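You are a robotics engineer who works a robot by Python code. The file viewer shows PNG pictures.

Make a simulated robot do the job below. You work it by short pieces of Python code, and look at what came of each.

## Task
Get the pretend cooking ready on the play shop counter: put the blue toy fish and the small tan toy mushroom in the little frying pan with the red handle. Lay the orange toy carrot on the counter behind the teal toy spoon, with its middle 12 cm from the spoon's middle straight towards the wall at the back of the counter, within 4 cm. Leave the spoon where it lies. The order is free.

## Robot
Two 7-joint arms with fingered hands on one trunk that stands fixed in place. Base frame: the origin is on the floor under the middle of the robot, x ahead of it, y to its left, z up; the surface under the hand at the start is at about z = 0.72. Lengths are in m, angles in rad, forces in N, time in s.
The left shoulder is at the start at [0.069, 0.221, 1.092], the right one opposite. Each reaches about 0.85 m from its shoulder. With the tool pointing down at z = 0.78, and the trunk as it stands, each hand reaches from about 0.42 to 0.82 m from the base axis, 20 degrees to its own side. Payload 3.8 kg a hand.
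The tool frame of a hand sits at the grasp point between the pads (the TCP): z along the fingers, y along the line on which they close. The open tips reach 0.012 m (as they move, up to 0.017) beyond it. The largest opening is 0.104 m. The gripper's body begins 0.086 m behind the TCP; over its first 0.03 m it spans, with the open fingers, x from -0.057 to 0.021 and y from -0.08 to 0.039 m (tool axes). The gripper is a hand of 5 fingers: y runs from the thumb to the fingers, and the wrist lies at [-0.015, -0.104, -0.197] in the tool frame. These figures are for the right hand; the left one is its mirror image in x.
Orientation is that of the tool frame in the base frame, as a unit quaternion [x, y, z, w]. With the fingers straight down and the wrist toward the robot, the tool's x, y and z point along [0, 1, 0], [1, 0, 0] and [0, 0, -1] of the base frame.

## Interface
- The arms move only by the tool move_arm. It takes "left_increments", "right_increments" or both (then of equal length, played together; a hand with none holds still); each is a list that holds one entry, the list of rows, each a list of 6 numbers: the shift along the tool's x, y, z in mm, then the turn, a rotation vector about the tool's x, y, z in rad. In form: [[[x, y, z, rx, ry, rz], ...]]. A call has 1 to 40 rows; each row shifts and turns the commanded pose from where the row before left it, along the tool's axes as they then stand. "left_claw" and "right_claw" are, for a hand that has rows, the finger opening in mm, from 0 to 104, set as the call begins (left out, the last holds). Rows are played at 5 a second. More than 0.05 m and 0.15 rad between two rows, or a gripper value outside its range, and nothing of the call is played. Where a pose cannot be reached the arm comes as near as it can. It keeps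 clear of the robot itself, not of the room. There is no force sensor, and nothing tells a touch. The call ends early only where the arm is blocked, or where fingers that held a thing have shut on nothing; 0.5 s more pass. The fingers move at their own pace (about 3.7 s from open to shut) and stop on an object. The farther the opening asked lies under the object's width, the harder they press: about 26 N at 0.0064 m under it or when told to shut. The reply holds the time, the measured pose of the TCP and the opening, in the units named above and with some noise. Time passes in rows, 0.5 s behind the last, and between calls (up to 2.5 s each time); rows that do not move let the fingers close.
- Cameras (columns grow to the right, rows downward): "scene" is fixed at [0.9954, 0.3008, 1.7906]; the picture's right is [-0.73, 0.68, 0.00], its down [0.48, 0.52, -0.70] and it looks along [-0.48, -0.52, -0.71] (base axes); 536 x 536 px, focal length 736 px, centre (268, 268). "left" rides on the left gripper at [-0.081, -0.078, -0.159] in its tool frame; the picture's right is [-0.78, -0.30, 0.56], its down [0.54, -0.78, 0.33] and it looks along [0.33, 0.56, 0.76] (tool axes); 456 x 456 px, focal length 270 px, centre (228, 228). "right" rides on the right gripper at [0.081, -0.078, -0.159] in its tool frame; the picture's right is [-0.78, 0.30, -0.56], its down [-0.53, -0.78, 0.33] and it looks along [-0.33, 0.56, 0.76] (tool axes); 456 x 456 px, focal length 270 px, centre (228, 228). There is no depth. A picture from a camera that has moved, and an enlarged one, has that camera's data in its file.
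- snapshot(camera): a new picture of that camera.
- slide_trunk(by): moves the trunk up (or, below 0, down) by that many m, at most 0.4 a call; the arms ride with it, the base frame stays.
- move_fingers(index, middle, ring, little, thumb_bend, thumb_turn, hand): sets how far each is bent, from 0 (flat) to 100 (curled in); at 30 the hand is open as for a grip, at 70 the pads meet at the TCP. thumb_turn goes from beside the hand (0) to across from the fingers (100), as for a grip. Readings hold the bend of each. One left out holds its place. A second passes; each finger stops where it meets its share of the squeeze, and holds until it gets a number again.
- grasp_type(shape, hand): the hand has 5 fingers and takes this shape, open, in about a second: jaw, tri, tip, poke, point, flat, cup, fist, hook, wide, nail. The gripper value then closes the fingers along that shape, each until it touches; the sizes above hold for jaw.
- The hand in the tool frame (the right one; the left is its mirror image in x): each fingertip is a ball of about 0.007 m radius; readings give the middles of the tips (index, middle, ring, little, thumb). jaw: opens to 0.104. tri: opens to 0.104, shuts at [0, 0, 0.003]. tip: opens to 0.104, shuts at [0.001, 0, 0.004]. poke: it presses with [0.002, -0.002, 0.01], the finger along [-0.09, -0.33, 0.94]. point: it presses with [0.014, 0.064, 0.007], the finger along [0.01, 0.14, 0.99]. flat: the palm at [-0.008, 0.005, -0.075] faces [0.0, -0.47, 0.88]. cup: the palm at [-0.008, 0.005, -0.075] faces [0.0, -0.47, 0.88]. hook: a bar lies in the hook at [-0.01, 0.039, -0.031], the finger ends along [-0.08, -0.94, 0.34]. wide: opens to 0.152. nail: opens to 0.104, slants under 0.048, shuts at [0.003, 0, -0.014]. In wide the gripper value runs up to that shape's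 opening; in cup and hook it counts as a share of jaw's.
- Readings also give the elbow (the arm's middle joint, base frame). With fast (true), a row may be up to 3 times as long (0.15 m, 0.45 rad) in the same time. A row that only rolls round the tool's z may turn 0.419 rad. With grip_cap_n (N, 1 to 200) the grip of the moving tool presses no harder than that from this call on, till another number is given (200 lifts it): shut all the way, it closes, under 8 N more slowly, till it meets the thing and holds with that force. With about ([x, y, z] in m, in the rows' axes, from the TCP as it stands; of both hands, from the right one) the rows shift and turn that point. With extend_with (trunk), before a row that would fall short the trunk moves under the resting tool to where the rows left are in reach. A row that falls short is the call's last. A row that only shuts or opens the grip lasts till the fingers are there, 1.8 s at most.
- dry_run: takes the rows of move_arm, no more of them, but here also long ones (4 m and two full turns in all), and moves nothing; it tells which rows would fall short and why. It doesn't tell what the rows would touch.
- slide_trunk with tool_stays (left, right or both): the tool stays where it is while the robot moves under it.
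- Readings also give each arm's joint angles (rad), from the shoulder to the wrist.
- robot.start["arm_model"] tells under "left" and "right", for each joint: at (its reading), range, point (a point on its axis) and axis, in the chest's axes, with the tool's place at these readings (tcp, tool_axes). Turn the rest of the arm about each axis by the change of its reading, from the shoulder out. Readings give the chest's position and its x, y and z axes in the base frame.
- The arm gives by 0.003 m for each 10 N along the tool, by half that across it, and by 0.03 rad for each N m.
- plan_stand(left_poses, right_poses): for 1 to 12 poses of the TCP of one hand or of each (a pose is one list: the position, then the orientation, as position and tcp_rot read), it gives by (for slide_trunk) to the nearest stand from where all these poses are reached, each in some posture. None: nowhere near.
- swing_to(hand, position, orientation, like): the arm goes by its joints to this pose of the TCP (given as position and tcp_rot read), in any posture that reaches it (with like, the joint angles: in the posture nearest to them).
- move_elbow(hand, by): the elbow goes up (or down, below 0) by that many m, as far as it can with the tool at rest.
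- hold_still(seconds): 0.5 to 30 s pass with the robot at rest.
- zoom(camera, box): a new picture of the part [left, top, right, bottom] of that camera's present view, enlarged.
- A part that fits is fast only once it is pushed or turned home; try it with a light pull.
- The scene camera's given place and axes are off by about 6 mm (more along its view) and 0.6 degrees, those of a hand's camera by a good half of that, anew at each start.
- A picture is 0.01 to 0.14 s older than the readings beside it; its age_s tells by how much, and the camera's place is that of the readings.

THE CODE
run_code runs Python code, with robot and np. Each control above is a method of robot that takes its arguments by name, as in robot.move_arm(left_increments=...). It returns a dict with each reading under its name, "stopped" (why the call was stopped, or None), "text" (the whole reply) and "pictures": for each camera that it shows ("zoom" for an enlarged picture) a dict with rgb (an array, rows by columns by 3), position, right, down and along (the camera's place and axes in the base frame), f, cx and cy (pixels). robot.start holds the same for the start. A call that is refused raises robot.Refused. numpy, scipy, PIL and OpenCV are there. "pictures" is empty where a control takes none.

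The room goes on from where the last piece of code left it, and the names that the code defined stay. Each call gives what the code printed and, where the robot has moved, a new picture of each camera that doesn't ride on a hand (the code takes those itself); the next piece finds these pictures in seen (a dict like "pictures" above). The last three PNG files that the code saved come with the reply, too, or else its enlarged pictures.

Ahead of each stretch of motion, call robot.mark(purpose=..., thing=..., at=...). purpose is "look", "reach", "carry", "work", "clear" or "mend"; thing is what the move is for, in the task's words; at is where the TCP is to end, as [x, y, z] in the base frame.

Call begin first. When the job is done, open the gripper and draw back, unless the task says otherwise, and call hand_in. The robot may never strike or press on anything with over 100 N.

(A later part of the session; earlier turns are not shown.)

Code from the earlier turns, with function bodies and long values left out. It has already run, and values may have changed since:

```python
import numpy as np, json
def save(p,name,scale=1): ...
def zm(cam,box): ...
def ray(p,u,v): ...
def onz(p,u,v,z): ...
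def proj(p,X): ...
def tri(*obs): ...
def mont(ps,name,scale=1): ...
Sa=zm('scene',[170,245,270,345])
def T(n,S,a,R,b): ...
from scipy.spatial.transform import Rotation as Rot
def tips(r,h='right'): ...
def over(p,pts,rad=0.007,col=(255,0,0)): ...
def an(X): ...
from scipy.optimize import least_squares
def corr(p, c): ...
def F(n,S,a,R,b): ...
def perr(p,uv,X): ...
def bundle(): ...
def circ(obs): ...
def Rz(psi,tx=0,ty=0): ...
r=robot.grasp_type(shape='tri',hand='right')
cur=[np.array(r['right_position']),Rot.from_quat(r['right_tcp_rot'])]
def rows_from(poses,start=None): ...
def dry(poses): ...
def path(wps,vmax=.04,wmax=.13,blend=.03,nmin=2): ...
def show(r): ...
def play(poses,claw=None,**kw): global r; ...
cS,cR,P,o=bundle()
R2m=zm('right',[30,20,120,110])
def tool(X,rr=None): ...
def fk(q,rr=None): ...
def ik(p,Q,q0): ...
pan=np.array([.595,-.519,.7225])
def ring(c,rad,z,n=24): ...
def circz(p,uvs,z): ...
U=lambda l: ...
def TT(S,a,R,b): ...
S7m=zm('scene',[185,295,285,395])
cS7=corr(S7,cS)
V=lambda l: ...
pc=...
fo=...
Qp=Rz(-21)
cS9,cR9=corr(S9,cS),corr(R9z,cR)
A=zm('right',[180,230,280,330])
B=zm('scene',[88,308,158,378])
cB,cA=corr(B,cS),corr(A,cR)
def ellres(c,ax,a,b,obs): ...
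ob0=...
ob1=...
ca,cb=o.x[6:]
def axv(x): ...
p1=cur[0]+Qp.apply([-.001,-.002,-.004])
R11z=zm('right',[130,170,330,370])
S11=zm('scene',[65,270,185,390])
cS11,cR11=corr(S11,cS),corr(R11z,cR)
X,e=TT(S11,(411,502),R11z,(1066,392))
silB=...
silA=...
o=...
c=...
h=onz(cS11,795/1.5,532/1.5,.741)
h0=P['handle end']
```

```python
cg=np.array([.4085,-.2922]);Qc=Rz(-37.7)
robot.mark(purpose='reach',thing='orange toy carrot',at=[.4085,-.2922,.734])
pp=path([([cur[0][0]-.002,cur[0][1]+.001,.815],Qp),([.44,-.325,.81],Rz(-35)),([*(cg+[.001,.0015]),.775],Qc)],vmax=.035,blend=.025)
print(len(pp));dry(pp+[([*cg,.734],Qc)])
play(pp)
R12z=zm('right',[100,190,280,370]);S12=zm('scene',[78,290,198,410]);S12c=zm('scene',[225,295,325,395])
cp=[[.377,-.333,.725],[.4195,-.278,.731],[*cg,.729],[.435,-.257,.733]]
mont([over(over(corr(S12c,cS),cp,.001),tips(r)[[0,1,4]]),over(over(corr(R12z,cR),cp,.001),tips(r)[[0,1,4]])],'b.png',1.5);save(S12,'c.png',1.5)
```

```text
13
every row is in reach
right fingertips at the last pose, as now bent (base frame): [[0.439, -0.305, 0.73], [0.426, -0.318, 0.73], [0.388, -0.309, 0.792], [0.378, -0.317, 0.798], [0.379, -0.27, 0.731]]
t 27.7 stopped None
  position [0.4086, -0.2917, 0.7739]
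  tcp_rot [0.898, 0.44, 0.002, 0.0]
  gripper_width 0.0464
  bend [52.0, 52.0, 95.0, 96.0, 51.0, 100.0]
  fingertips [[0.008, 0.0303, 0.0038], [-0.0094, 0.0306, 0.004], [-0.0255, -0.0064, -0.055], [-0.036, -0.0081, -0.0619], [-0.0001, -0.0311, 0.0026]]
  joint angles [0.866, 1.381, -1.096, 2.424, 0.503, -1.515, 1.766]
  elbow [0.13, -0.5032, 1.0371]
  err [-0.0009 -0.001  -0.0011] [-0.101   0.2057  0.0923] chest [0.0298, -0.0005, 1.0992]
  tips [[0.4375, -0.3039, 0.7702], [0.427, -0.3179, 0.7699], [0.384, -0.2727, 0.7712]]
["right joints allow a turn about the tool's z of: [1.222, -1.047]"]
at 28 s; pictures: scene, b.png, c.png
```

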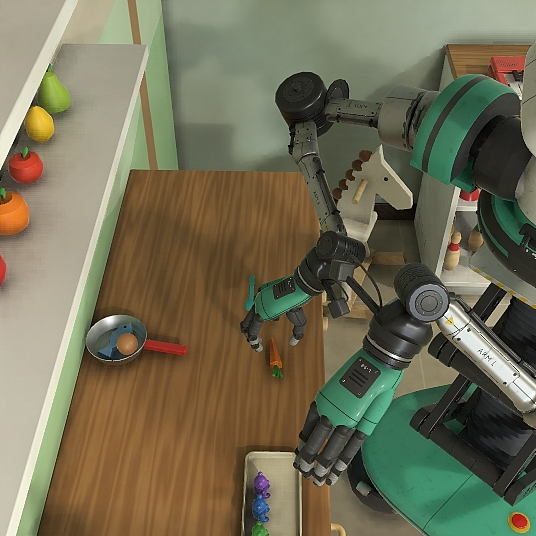

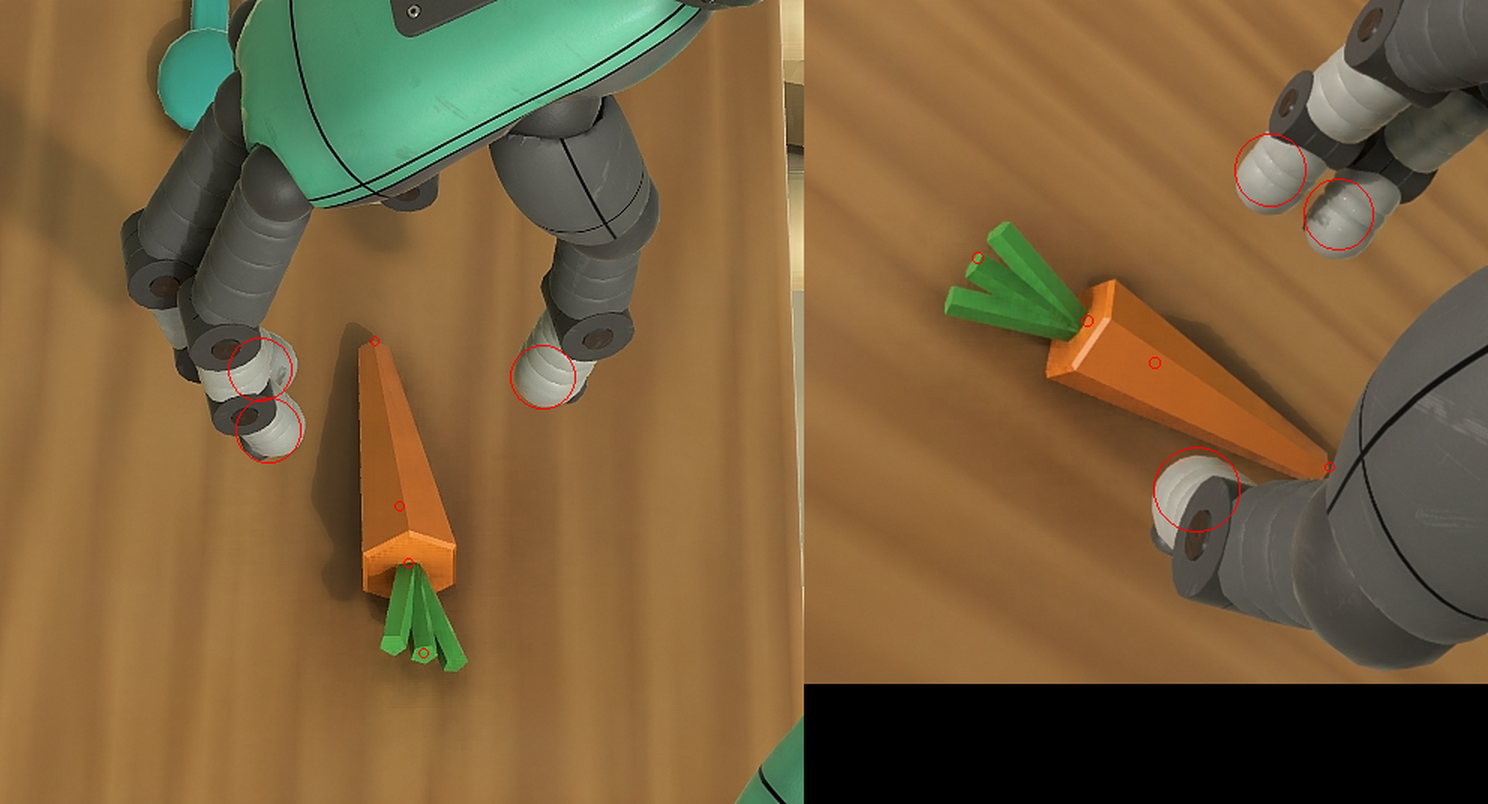

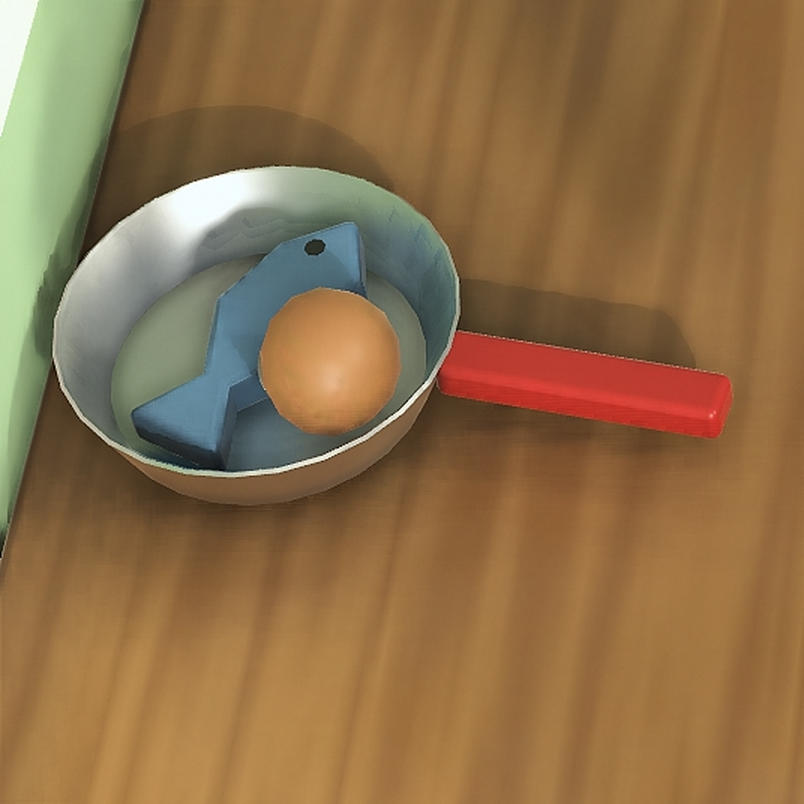

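```python
play(path([([*cur[0][:2],.7340],Qc)],vmax=.025))
play([(cur[0],cur[1])],claw=0,grip_cap_n=8)
R13z=zm('right',[100,170,280,350]);S13c=zm('scene',[225,295,325,395])
mont([over(over(corr(S13c,cS),cp,.001),tips(r)[[0,1,4]]),over(over(corr(R13z,cR),cp,.001),tips(r)[[0,1,4]])],'b.png',1.5)
```

```text
t 29.0 stopped None
  position [0.4086, -0.2917, 0.7335]
  tcp_rot [0.897, 0.441, 0.001, -0.001]
  gripper_width 0.0464
  bend [52.0, 52.0, 95.0, 96.0, 51.0, 100.0]
  fingertips [[0.008, 0.0303, 0.0038], [-0.0094, 0.0306, 0.004], [-0.0255, -0.0064, -0.055], [-0.036, -0.0081, -0.0619], [-0.0001, -0.0311, 0.0026]]
  joint angles [0.796, 1.332, -1.148, 2.351, 0.389, -1.459, 1.801]
  elbow [0.131, -0.501, 1.0172]
  err [-0.0009 -0.001  -0.0005] [ 0.0524  0.1534 -0.061 ] chest [0.0299, -0.0006, 1.0992]
  tips [[0.4375, -0.3039, 0.7297], [0.4271, -0.3178, 0.7294], [0.3839, -0.2728, 0.7309]]
["right joints allow a turn about the tool's z of: [1.222, -1.047]"]
t 31.3 stopped None
  position [0.4085, -0.2917, 0.7336]
  tcp_rot [0.897, 0.441, 0.0, -0.001]
  gripper_width 0.0141
  bend [66.0, 68.0, 99.0, 100.0, 62.0, 100.0]
  fingertips [[0.0091, 0.0119, 0.0035], [-0.008, 0.0097, 0.0048], [-0.025, -0.0075, -0.0611], [-0.0356, -0.0073, -0.0666], [0.0, -0.0172, 0.003]]
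  joint angles [0.796, 1.332, -1.147, 2.351, 0.391, -1.461, 1.801]
  elbow [0.131, -0.501, 1.0172]
  err [-0.001  -0.001  -0.0004] [ 0.1029  0.0505 -0.061 ] chest [0.0298, -0.0006, 1.0992]
  tips [[0.4235, -0.2918, 0.7301], [0.4113, -0.3039, 0.7288], [0.3949, -0.2812, 0.7306]]
["right joints allow a turn about the tool's z of: [1.222, -1.047]"]
at 31 s; pictures: scene, b.png
```

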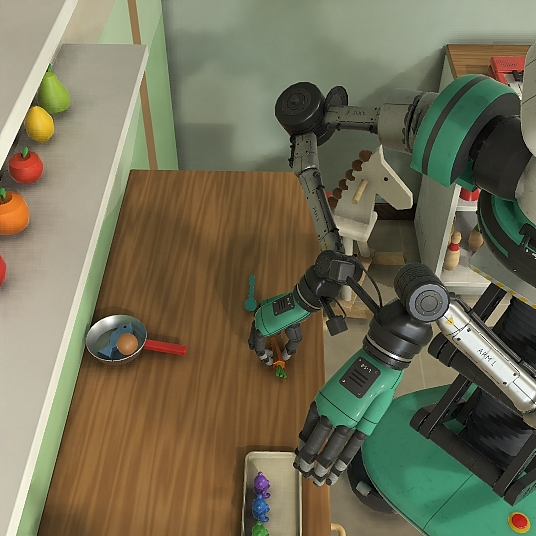

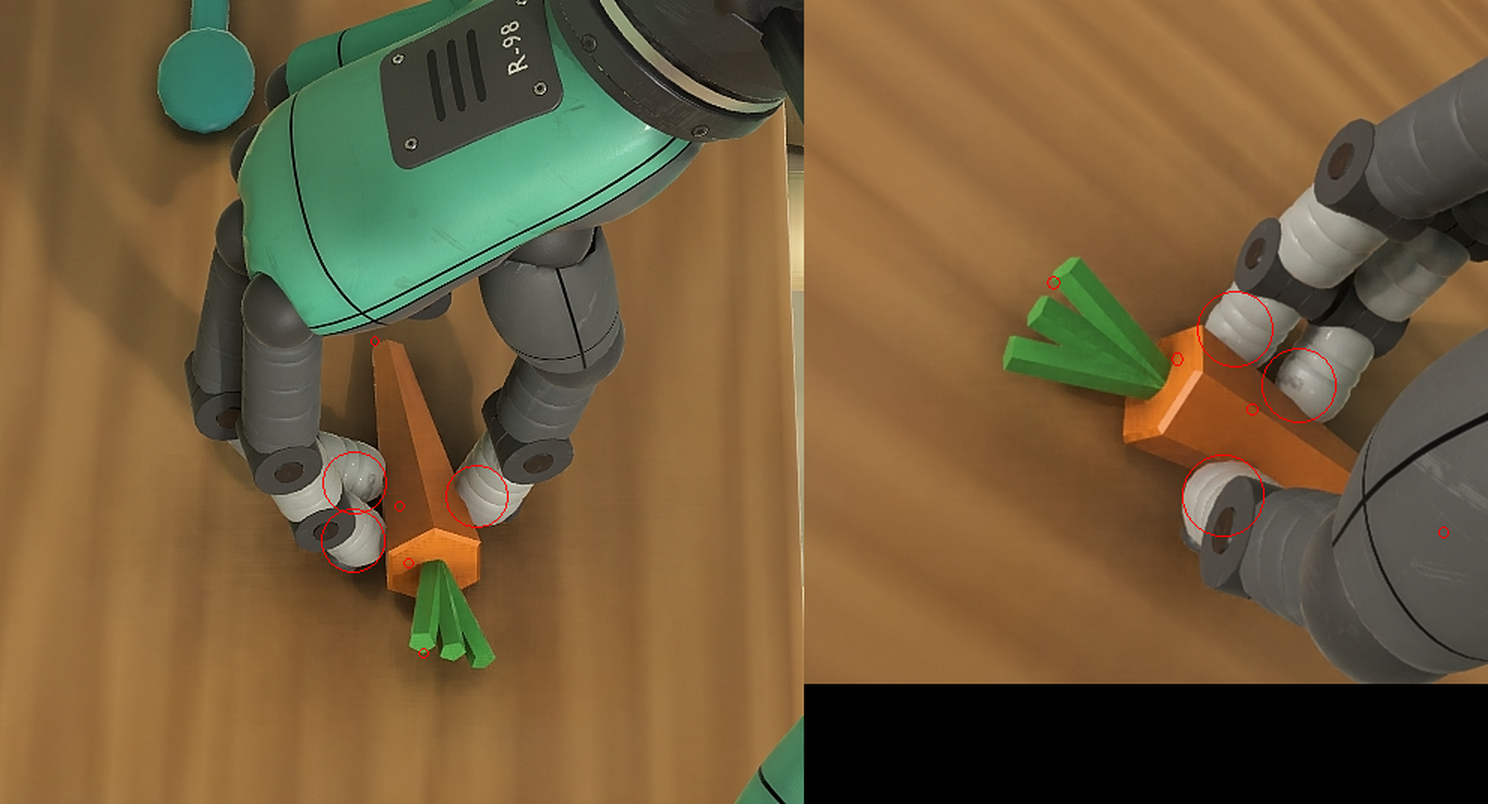

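```python
cSa=corr(Sa,cS)
spm=(onz(cSa,441,160,.723)+onz(cSa,432,357,.723))/2
tgt=spm[:2]+.12*np.array([1,-1])/2**.5;print(spm,tgt)
Qd=Rz(-45);tc=np.r_[tgt,0]-Qd.apply([-.004,-.0035,0])+[.001,.001,0]
robot.mark(purpose='carry',thing='orange toy carrot',at=[float(tc[0]),float(tc[1]),.735])
pp=path([([*cur[0][:2],.785],Qc),([*tc[:2],.785],Qd),([*tc[:2],.7352],Qd)],vmax=.03,blend=.025)
print(len(pp));dry(pp)
play(pp)
R14z=zm('right',[100,170,280,350]);S14=zm('scene',[160,235,270,345]);R14=robot.snapshot(camera='right')['pictures']['right']
mont([over(corr(S14,cS),[[*tgt,.729]],.001),over(corr(R14z,cR),[[*tgt,.729]],.001)],'b.png',1.5);save(R14,'a.png',2)
```

```text
[ 0.3258 -0.444   0.723 ] [ 0.4106 -0.5288]
14
every row is in reach
right fingertips at the last pose, as now bent (base frame): [[0.432, -0.53, 0.731], [0.417, -0.541, 0.731], [0.394, -0.541, 0.796], [0.386, -0.548, 0.802], [0.404, -0.515, 0.732]]
t 32.5 stopped stopped in row 5 (right hand): the held thing left the tool; the commanded pose is now the measured one
  position [0.41, -0.3243, 0.7846]
  tcp_rot [0.901, 0.434, 0.002, 0.0]
  gripper_width 0.0
  bend [70.0, 71.0, 95.0, 96.0, 70.0, 100.0]
  fingertips [[0.0077, 0.0049, 0.0038], [-0.0085, 0.0039, 0.0047], [-0.0259, -0.0072, -0.0556], [-0.0364, -0.0073, -0.0624], [-0.0005, -0.0076, 0.0021]]
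  joint angles [0.846, 1.508, -1.045, 2.417, 0.571, -1.41, 1.74]
  elbow [0.1046, -0.5139, 1.0649]
  err [-0.0069  0.2032  0.0494] [-0.0877  0.2118 -6.439 ] chest [0.0296, -0.0009, 1.0992]
  tips [[0.4186, -0.3213, 0.7808], [0.4078, -0.3334, 0.7799], [0.4038, -0.3199, 0.7825]]
["right joints allow a turn about the tool's z of: [1.396, -1.047]", 'stopped in row 5 (right hand): the held thing left the tool; the commanded pose is now the measured one']
at 33 s; pictures: scene, b.png, a.png
```

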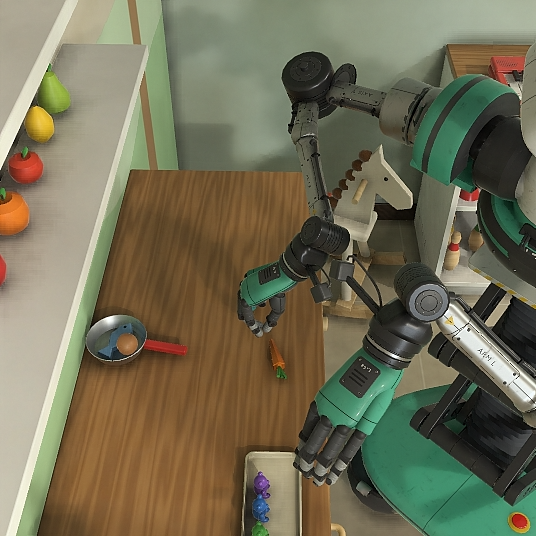

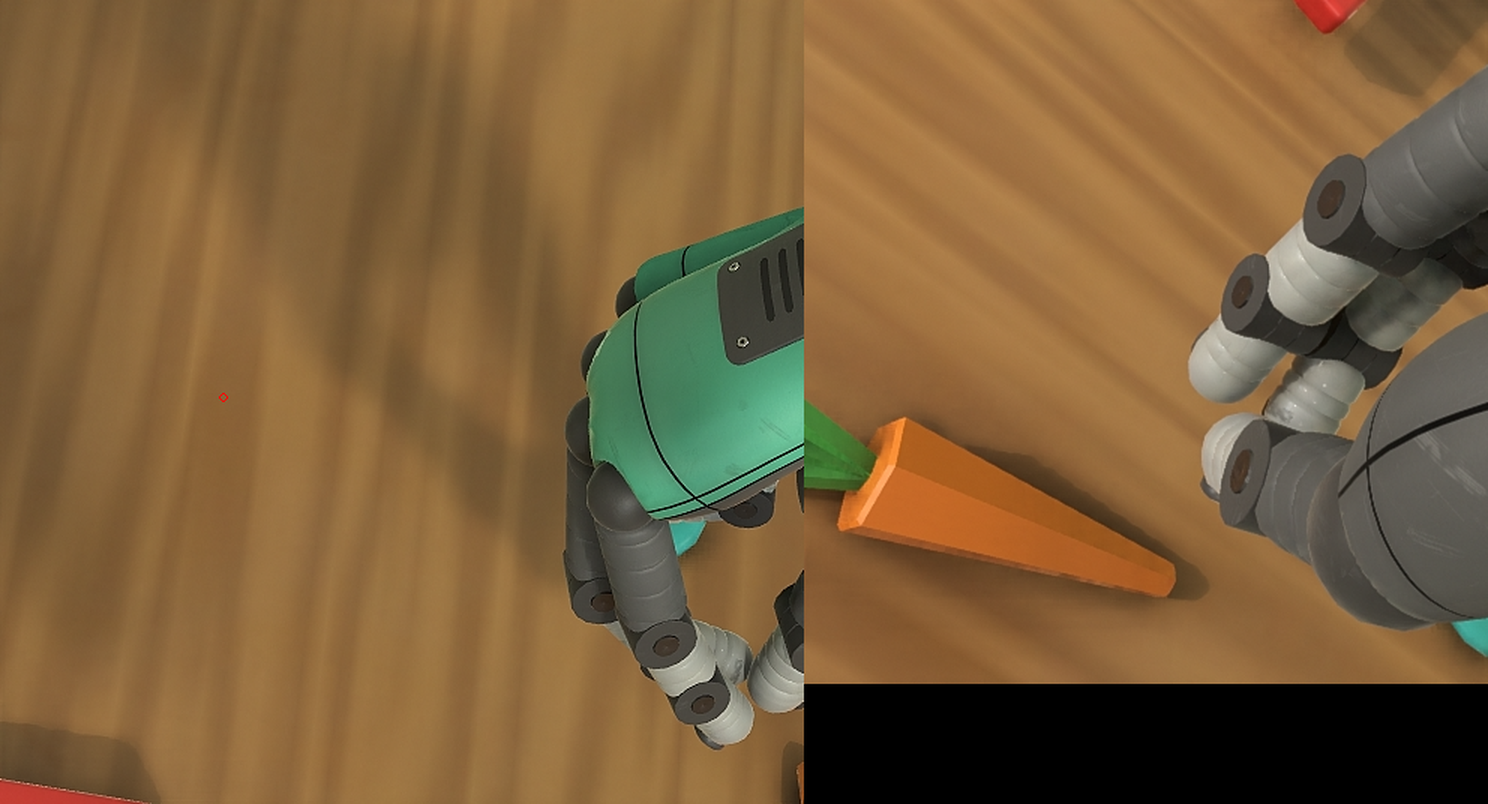

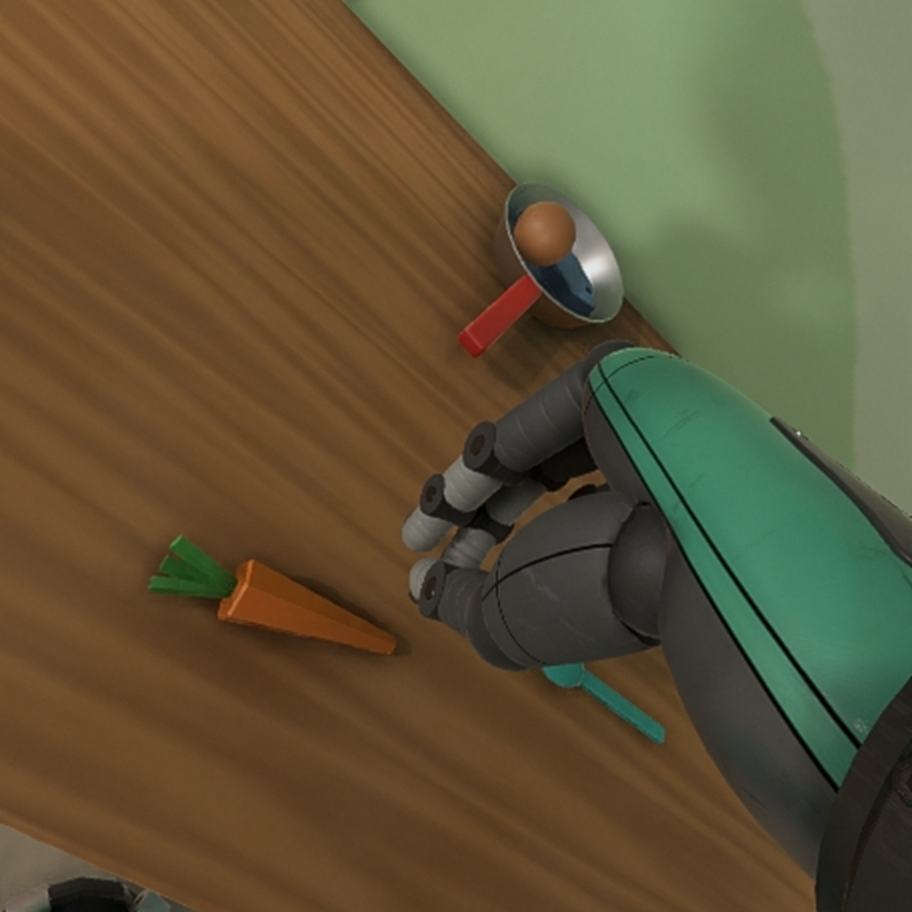

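```python
cur[0],cur[1]=np.array(r['right_position']),Rot.from_quat(r['right_tcp_rot'])
A=zm('right',[65,230,205,370]);B=zm('scene',[250,332,305,387]);mont([B,A],'b.png',1.5)
Pn=zm('right',[225,85,320,180]);save(Pn,'a.png',1.5)
for n,a,b in [('ridge',(436,531),(1198,375)),('ul',(388,553),(1199,327)),('ur',(479,542),(1163,433)),('lr',(480,581),(1125,440)),('leaf',(451,652),(1040,305))]: print(n,TT(S13c,a,R13z,b))
```

```text
ridge (array([ 0.4147, -0.2745,  0.7421]), [0.0002, 0.0002])
ul (array([ 0.4236, -0.2804,  0.7364]), [0.0, 0.0])
ur (array([ 0.407 , -0.2687,  0.7368]), [0.0003, 0.0003])
lr (array([ 0.4079, -0.2673,  0.7251]), [0.0005, 0.0005])
leaf (array([ 0.4311, -0.2531,  0.734 ]), [0.0004, 0.0004])
at 33 s; pictures: b.png, a.png
```

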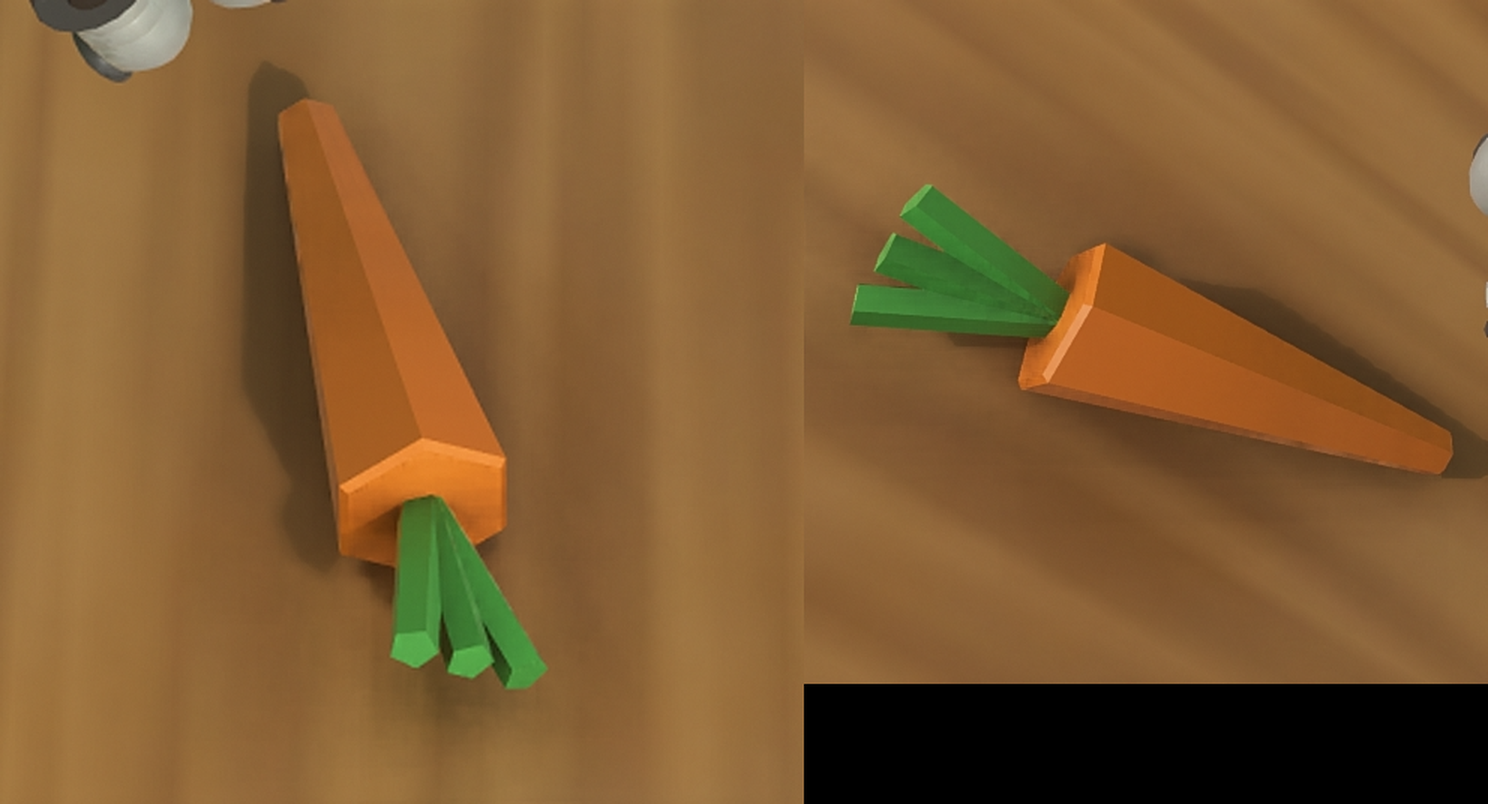

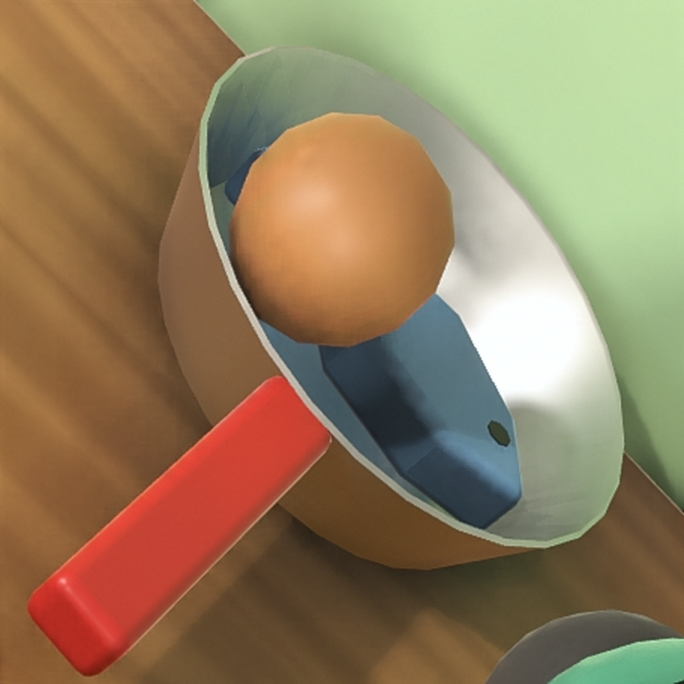

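```python
pts={n:TT(B,a,A,b) for n,a,b in [('ridge',(423,439),(1090,306)),('ul',(340,487),(1106,244)),('ur',(505,458),(1048,382)),('tip',(307,100),(1450,452))]}
print(pts)
e0=(pts['ul'][0]+pts['ur'][0]+pts['ridge'][0])[:2]/3;ct=pts['tip'][0][:2]
u=(e0-ct)/np.linalg.norm(e0-ct);psi=np.degrees(np.arctan2(u[1],u[0]))-90;print(psi,np.linalg.norm(e0-ct))
Qc=Rz(psi,tx=-2)
print('thumb/finger z offsets',Qc.apply([[0,-.017,.003],[0,.011,.0043]]))
cg=e0-u*.016;gc=cg+Qc.apply([0,.0025,0])[:2]+[.001,.001]
robot.mark(purpose='mend',thing='orange toy carrot',at=[float(gc[0]),float(gc[1]),.731])
pp=path([([*gc,.775],Qc),([*gc,.7312],Qc)],vmax=.011,blend=.012)
print(len(pp),[round(p[0][2],3) for p in pp]);dry(pp)
```

```text
{'ridge': (array([ 0.4167, -0.2733,  0.7421]), [0.0002, 0.0002]), 'ul': (array([ 0.4257, -0.2785,  0.7358]), [0.0003, 0.0003]), 'ur': (array([ 0.4081, -0.2676,  0.7359]), [0.0002, 0.0002]), 'tip': (array([ 0.3816, -0.3303,  0.7274]), [0.0004, 0.0004])}
-31.64662979275905 0.06715218206101391
thumb/finger z offsets [[-0.0144  0.0089 -0.0036]
 [ 0.0095 -0.0058 -0.0039]]
10 [np.float64(0.784), np.float64(0.782), np.float64(0.779), np.float64(0.777), np.float64(0.771), np.float64(0.762), np.float64(0.752), np.float64(0.741), np.float64(0.735), np.float64(0.731)]
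every row is in reach
right fingertips at the last pose, as now bent (base frame): [[0.421, -0.283, 0.728], [0.41, -0.298, 0.728], [0.391, -0.305, 0.787], [0.384, -0.313, 0.793], [0.405, -0.284, 0.728]]
at 33 s; pictures: scene
```

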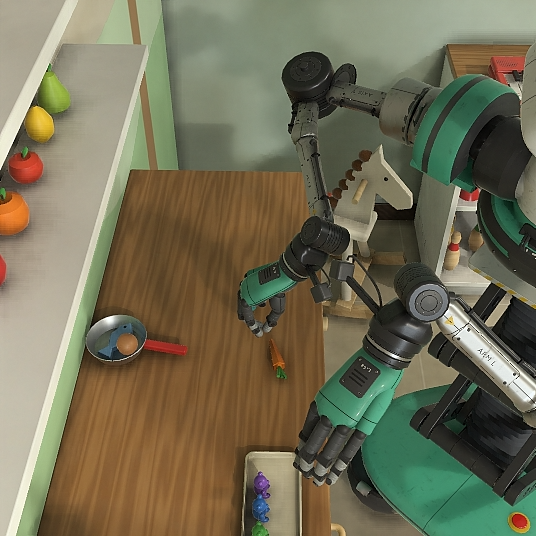

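```python
pp=path([([*gc,.775],Qc),([*gc,.7308],Qc)],vmax=.011,blend=.012)
play(pp,claw=38,grip_cap_n=10)
A=zm('right',[100,170,280,350]);B=zm('scene',[240,315,310,385]);mont([B,A],'a.png',1.5)
if r['stopped'] is None and r['right_gripper_width']>.03:
    play([(cur[0],cur[1])],claw=0,grip_cap_n=10)
R15z=zm('right',[100,170,280,350]);S15=zm('scene',[240,315,310,385])
mont([over(corr(S15,cS),tips(r)[[0,1,4]]),over(corr(R15z,cR),tips(r)[[0,1,4]])],'b.png',1.5)
```

```text
t 35.0 stopped None
  position [0.4125, -0.2874, 0.7335]
  tcp_rot [0.875, 0.485, 0.007, 0.014]
  gripper_width 0.0365
  bend [55.0, 56.0, 95.0, 96.0, 56.0, 100.0]
  fingertips [[0.0087, 0.0265, 0.0032], [-0.0092, 0.0264, 0.0055], [-0.0259, -0.0072, -0.0556], [-0.0372, -0.0083, -0.0627], [-0.0006, -0.0272, 0.0031]]
  joint angles [0.752, 1.342, -1.127, 2.358, 0.328, -1.4, 1.737]
  elbow [0.126, -0.501, 1.0225]
  err [ 0.0009 -0.0003  0.0027] [ 0.2091 -0.0879  0.3539] chest [0.0294, -0.0004, 1.0993]
  tips [[0.4397, -0.2941, 0.7311], [0.4301, -0.3093, 0.7288], [0.3892, -0.2736, 0.7296]]
["right joints allow a turn about the tool's z of: [1.396, -1.047]"]
t 36.9 stopped None
  position [0.412, -0.287, 0.7325]
  tcp_rot [0.875, 0.485, 0.007, 0.014]
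  gripper_width 0.0138
  bend [65.0, 68.0, 98.0, 99.0, 63.0, 100.0]
  fingertips [[0.0094, 0.0133, 0.004], [-0.0092, 0.0104, 0.0041], [-0.0249, -0.007, -0.06], [-0.0356, -0.0075, -0.0663], [0.0004, -0.0186, 0.0038]]
  joint angles [0.752, 1.342, -1.127, 2.36, 0.326, -1.4, 1.738]
  elbow [0.126, -0.501, 1.0225]
  err [0.0004 0.0001 0.0017] [ 0.2091 -0.0879  0.3539] chest [0.0294, -0.0002, 1.0992]
  tips [[0.4284, -0.2861, 0.7289], [0.416, -0.3004, 0.7287], [0.3965, -0.2769, 0.7281]]
["right joints allow a turn about the tool's z of: [1.396, -1.047]"]
at 37 s; pictures: scene, a.png, b.png
```

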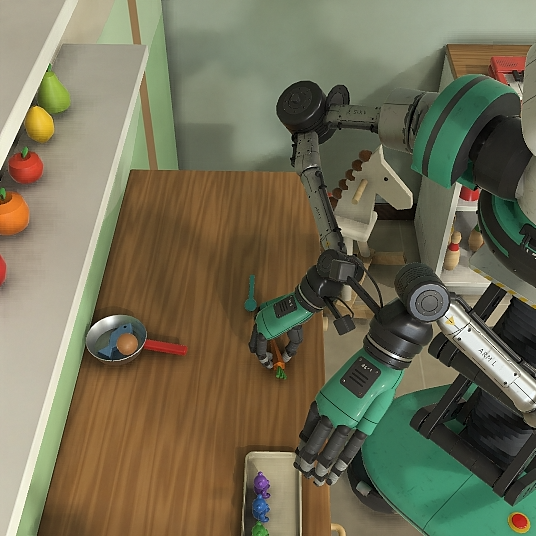

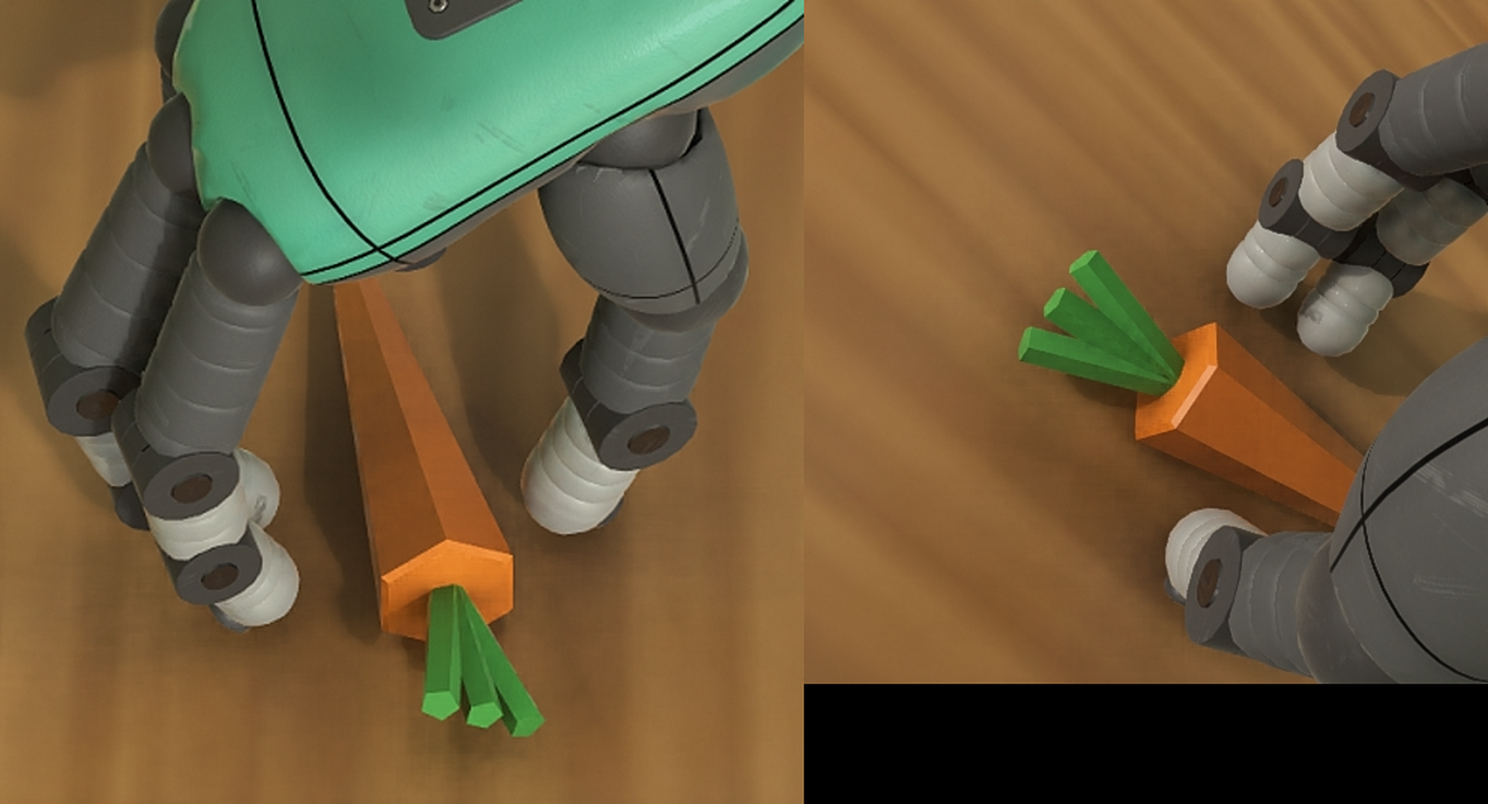

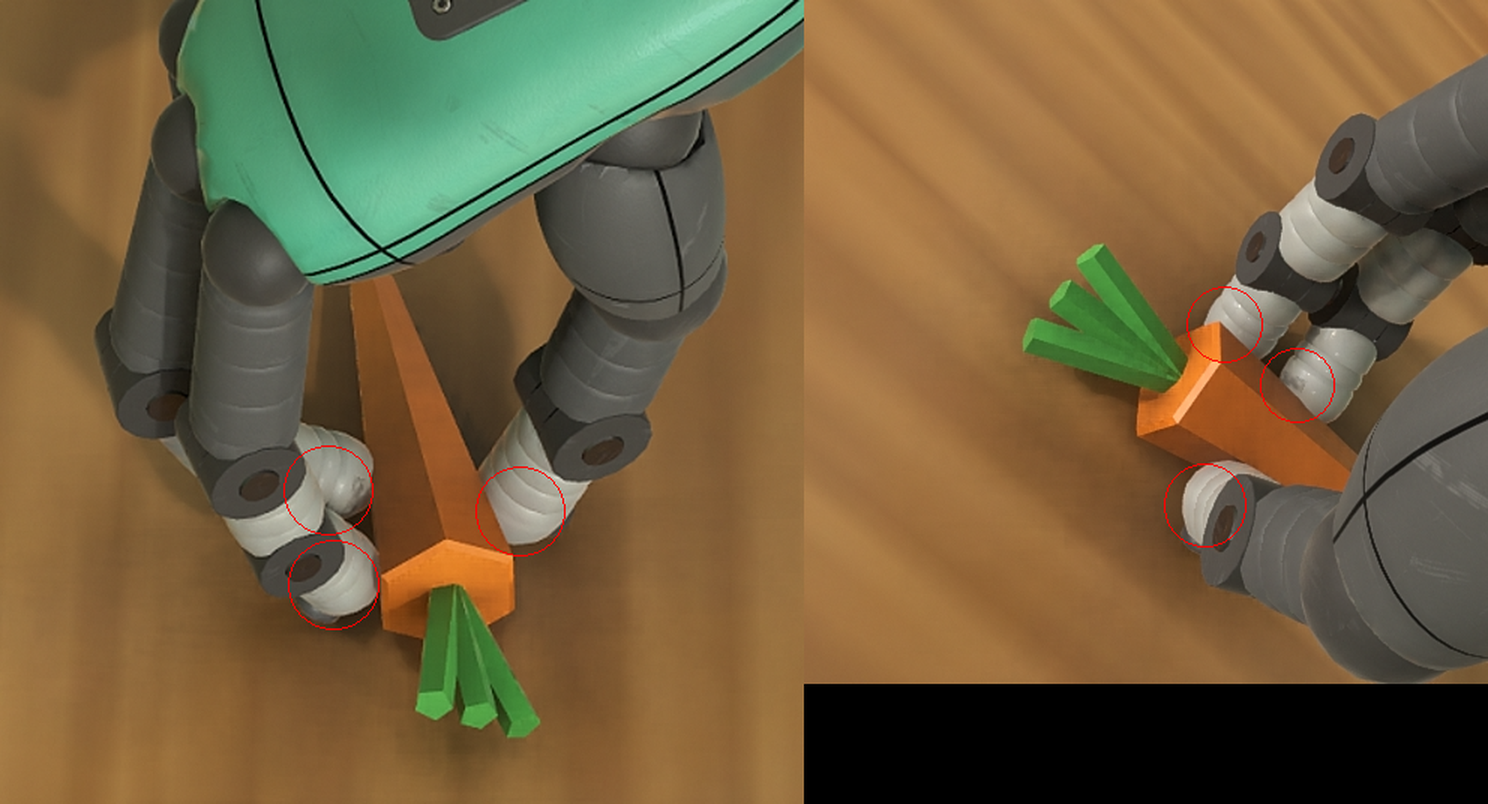

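```python
robot.mark(purpose='carry',thing='orange toy carrot',at=[float(tc[0]),float(tc[1]),.735])
play([([*gc,z],Qc) for z in (.734,.739,.746,.754)])
R16z=zm('right',[100,170,280,350]);S16=zm('scene',[240,310,310,380])
mont([over(corr(S16,cS),tips(r)[[0,1,4]]),over(corr(R16z,cR),tips(r)[[0,1,4]])],'b.png',1.5)
```

```text
t 38.1 stopped None
  position [0.4108, -0.2871, 0.755]
  tcp_rot [0.875, 0.485, 0.007, 0.016]
  gripper_width 0.0148
  bend [65.0, 68.0, 100.0, 100.0, 62.0, 100.0]
  fingertips [[0.0094, 0.0133, 0.004], [-0.0082, 0.0105, 0.0038], [-0.0247, -0.0041, -0.0663], [-0.037, -0.005, -0.0705], [0.0004, -0.0186, 0.0038]]
  joint angles [0.777, 1.372, -1.093, 2.405, 0.382, -1.431, 1.717]
  elbow [0.1234, -0.5005, 1.0276]
  err [-0.0008 -0.      0.001 ] [ 0.0092 -0.1995  0.3519] chest [0.0299, -0.0006, 1.0992]
  tips [[0.4272, -0.2863, 0.7514], [0.4155, -0.2997, 0.7516], [0.3954, -0.277, 0.7506]]
["right joints allow a turn about the tool's z of: [1.396, -1.047]"]
at 38 s; pictures: scene, b.png
```

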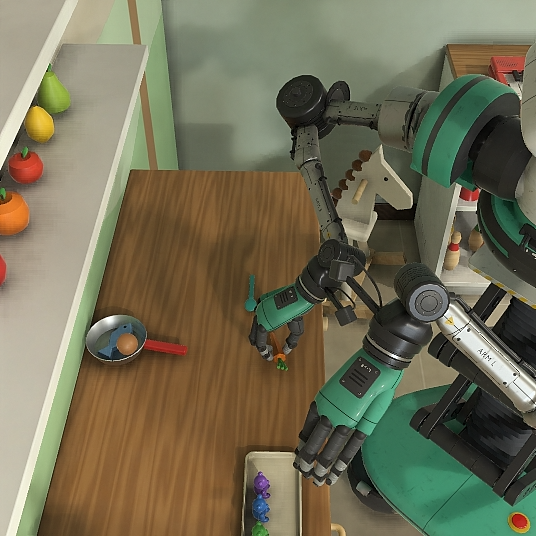

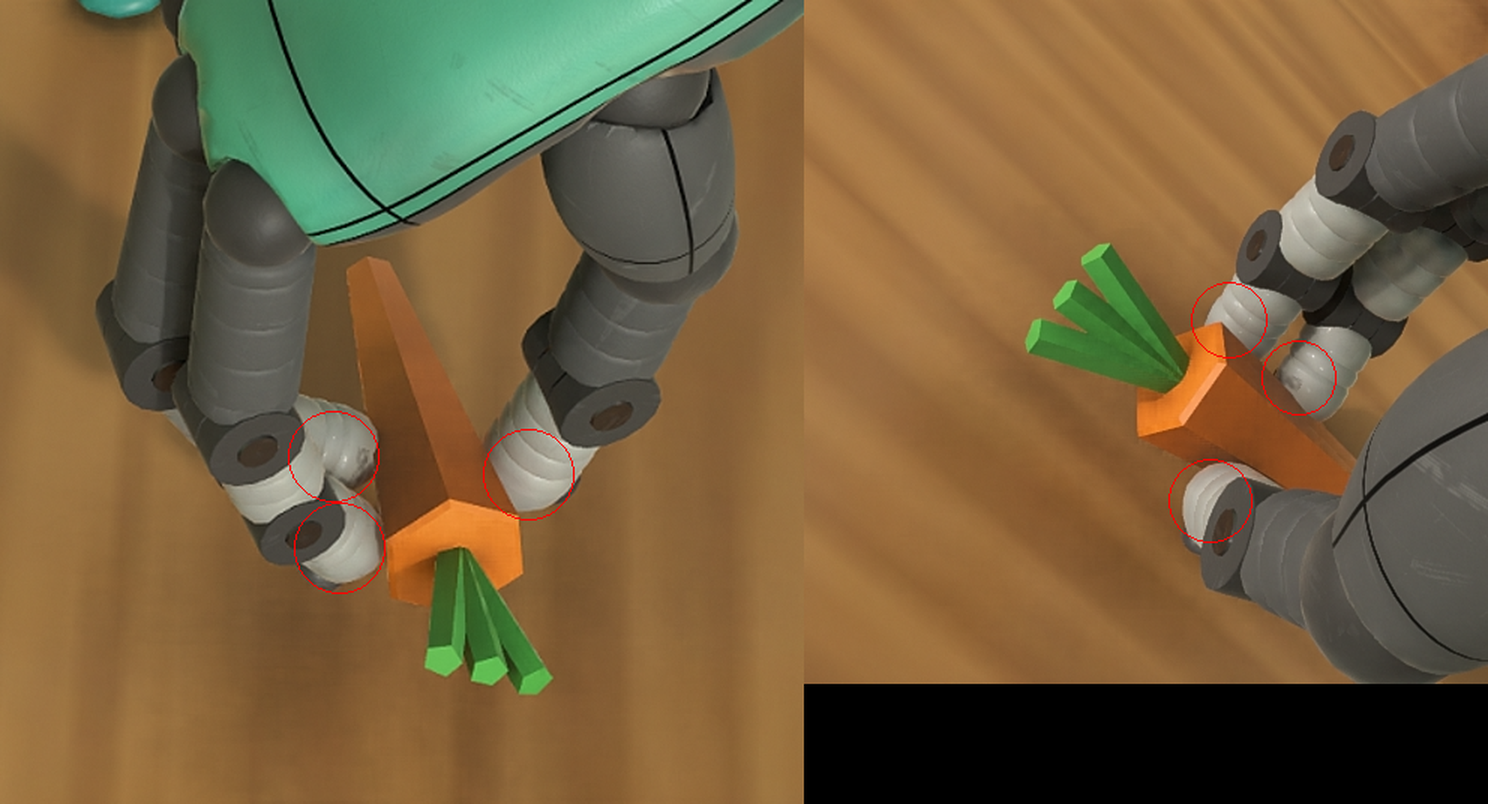

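```python
Qd=Rz(-45,tx=-2);tc=np.r_[tgt,0]-Qd.apply([-.006,-.0025,0])+[.001,.0005,0]
robot.mark(purpose='carry',thing='orange toy carrot',at=[float(tc[0]),float(tc[1]),.734])
pp=path([([gc[0],gc[1]-.04,.766],Rz(-34,tx=-2)),([*tc[:2],.764],Qd),([*tc[:2],.734],Qd)],vmax=.025,blend=.02)
print(len(pp))
play(pp)
R17z=zm('right',[100,170,280,350]);S17=zm('scene',[160,235,270,345])
mont([over(corr(S17,cS),[[*tgt,.729]],.001),over(corr(R17z,cR),[[*tgt,.729]],.001)],'b.png',1.5)
```

```text
13
t 41.1 stopped None
  position [0.418, -0.5269, 0.734]
  tcp_rot [0.925, 0.38, 0.007, 0.018]
  gripper_width 0.0149
  bend [65.0, 68.0, 100.0, 100.0, 62.0, 100.0]
  fingertips [[0.0094, 0.0133, 0.004], [-0.0082, 0.0105, 0.0038], [-0.0247, -0.0041, -0.0663], [-0.037, -0.005, -0.0705], [0.0004, -0.0186, 0.0038]]
  joint angles [0.757, 1.754, -1.162, 1.995, 0.581, -0.822, 1.681]
  elbow [0.0652, -0.5117, 1.1187]
  err [ 0.0004 -0.0011  0.    ] [-0.2123 -0.0541  0.3323] chest [0.0303, -0.0007, 1.0983]
  tips [[0.4341, -0.5299, 0.7305], [0.4196, -0.5402, 0.7306], [0.4053, -0.5135, 0.7295]]
["right joints allow a turn about the tool's z of: [2.094, -0.698]"]
at 41 s; pictures: scene, b.png
```

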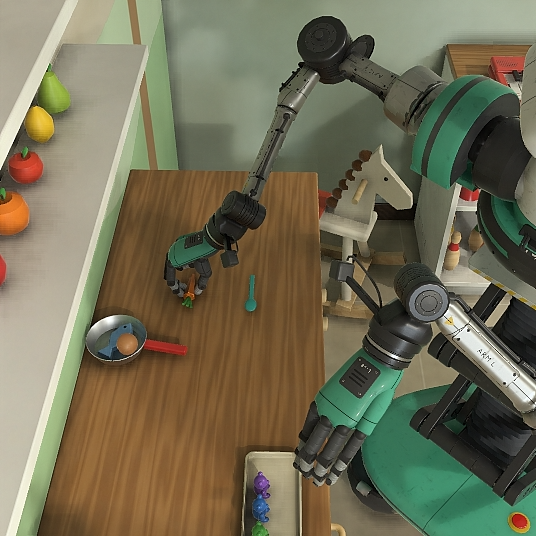

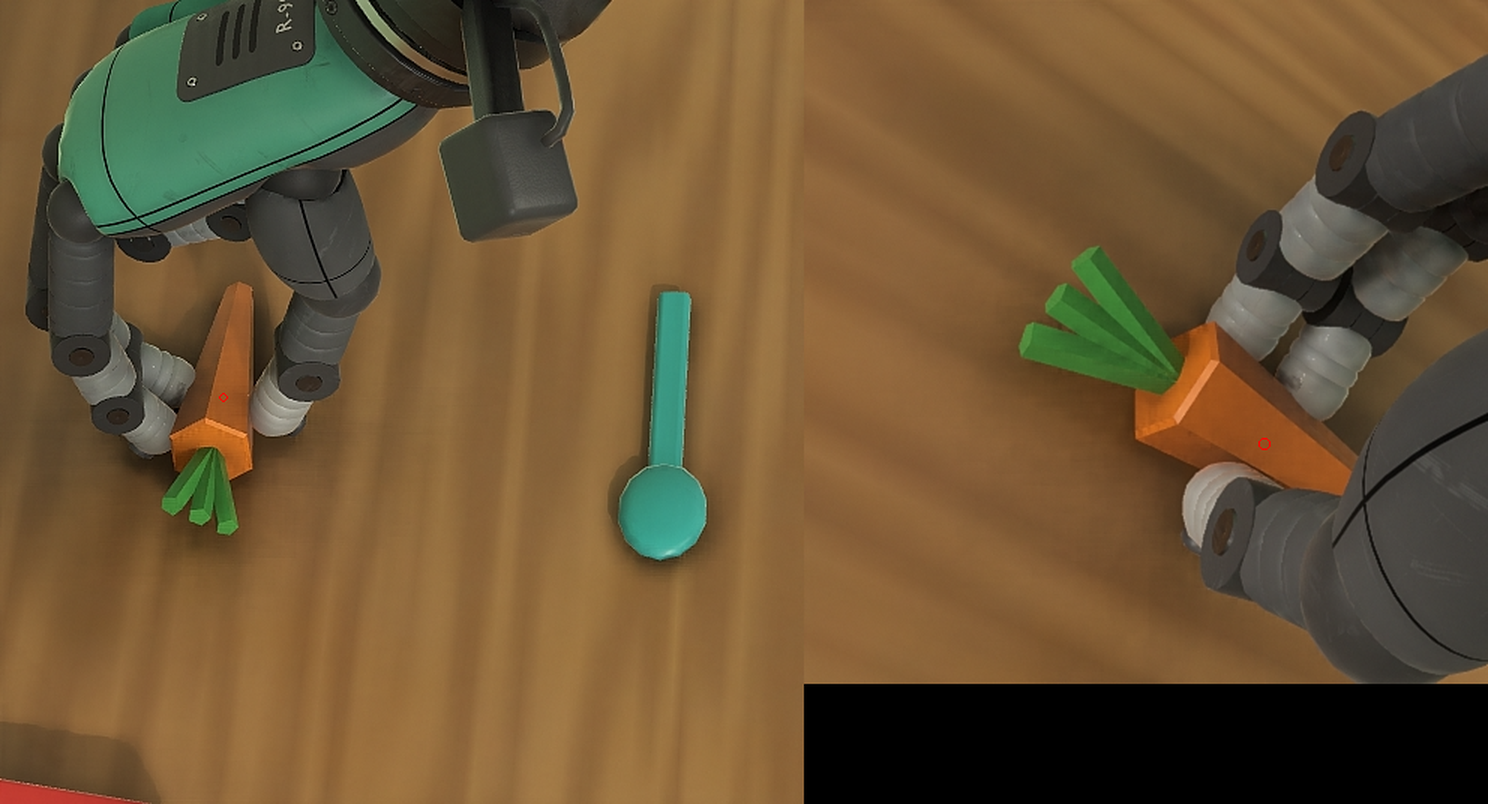

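```python
R18=robot.snapshot(camera='right')['pictures']['right']
uv=proj(corr(R18,cR),[.594,-.515,.74]);print(uv)
b=[int(uv[0]-50),int(max(0,uv[1]-50))];Pm=zm('right',b+[b[0]+100,b[1]+100]);S18=zm('scene',[78,290,198,410]);mont([S18,Pm],'b.png',1.5)
print('eye',tri((corr(S12,cS),315/1.5,246/1.5),(corr(Pn,cR),499/1.5,433/1.5)))
print('cap',tri((corr(S12,cS),329/1.5,362/1.5),(corr(Pn,cR),342/1.5,230/1.5)))
```

```text
[128.0177  54.9018]
eye (array([ 0.5668, -0.5282,  0.7414]), [0.0006, 0.0006])
cap (array([ 0.5932, -0.4824,  0.7546]), [0.0001, 0.0001])
at 41 s; pictures: b.png
```

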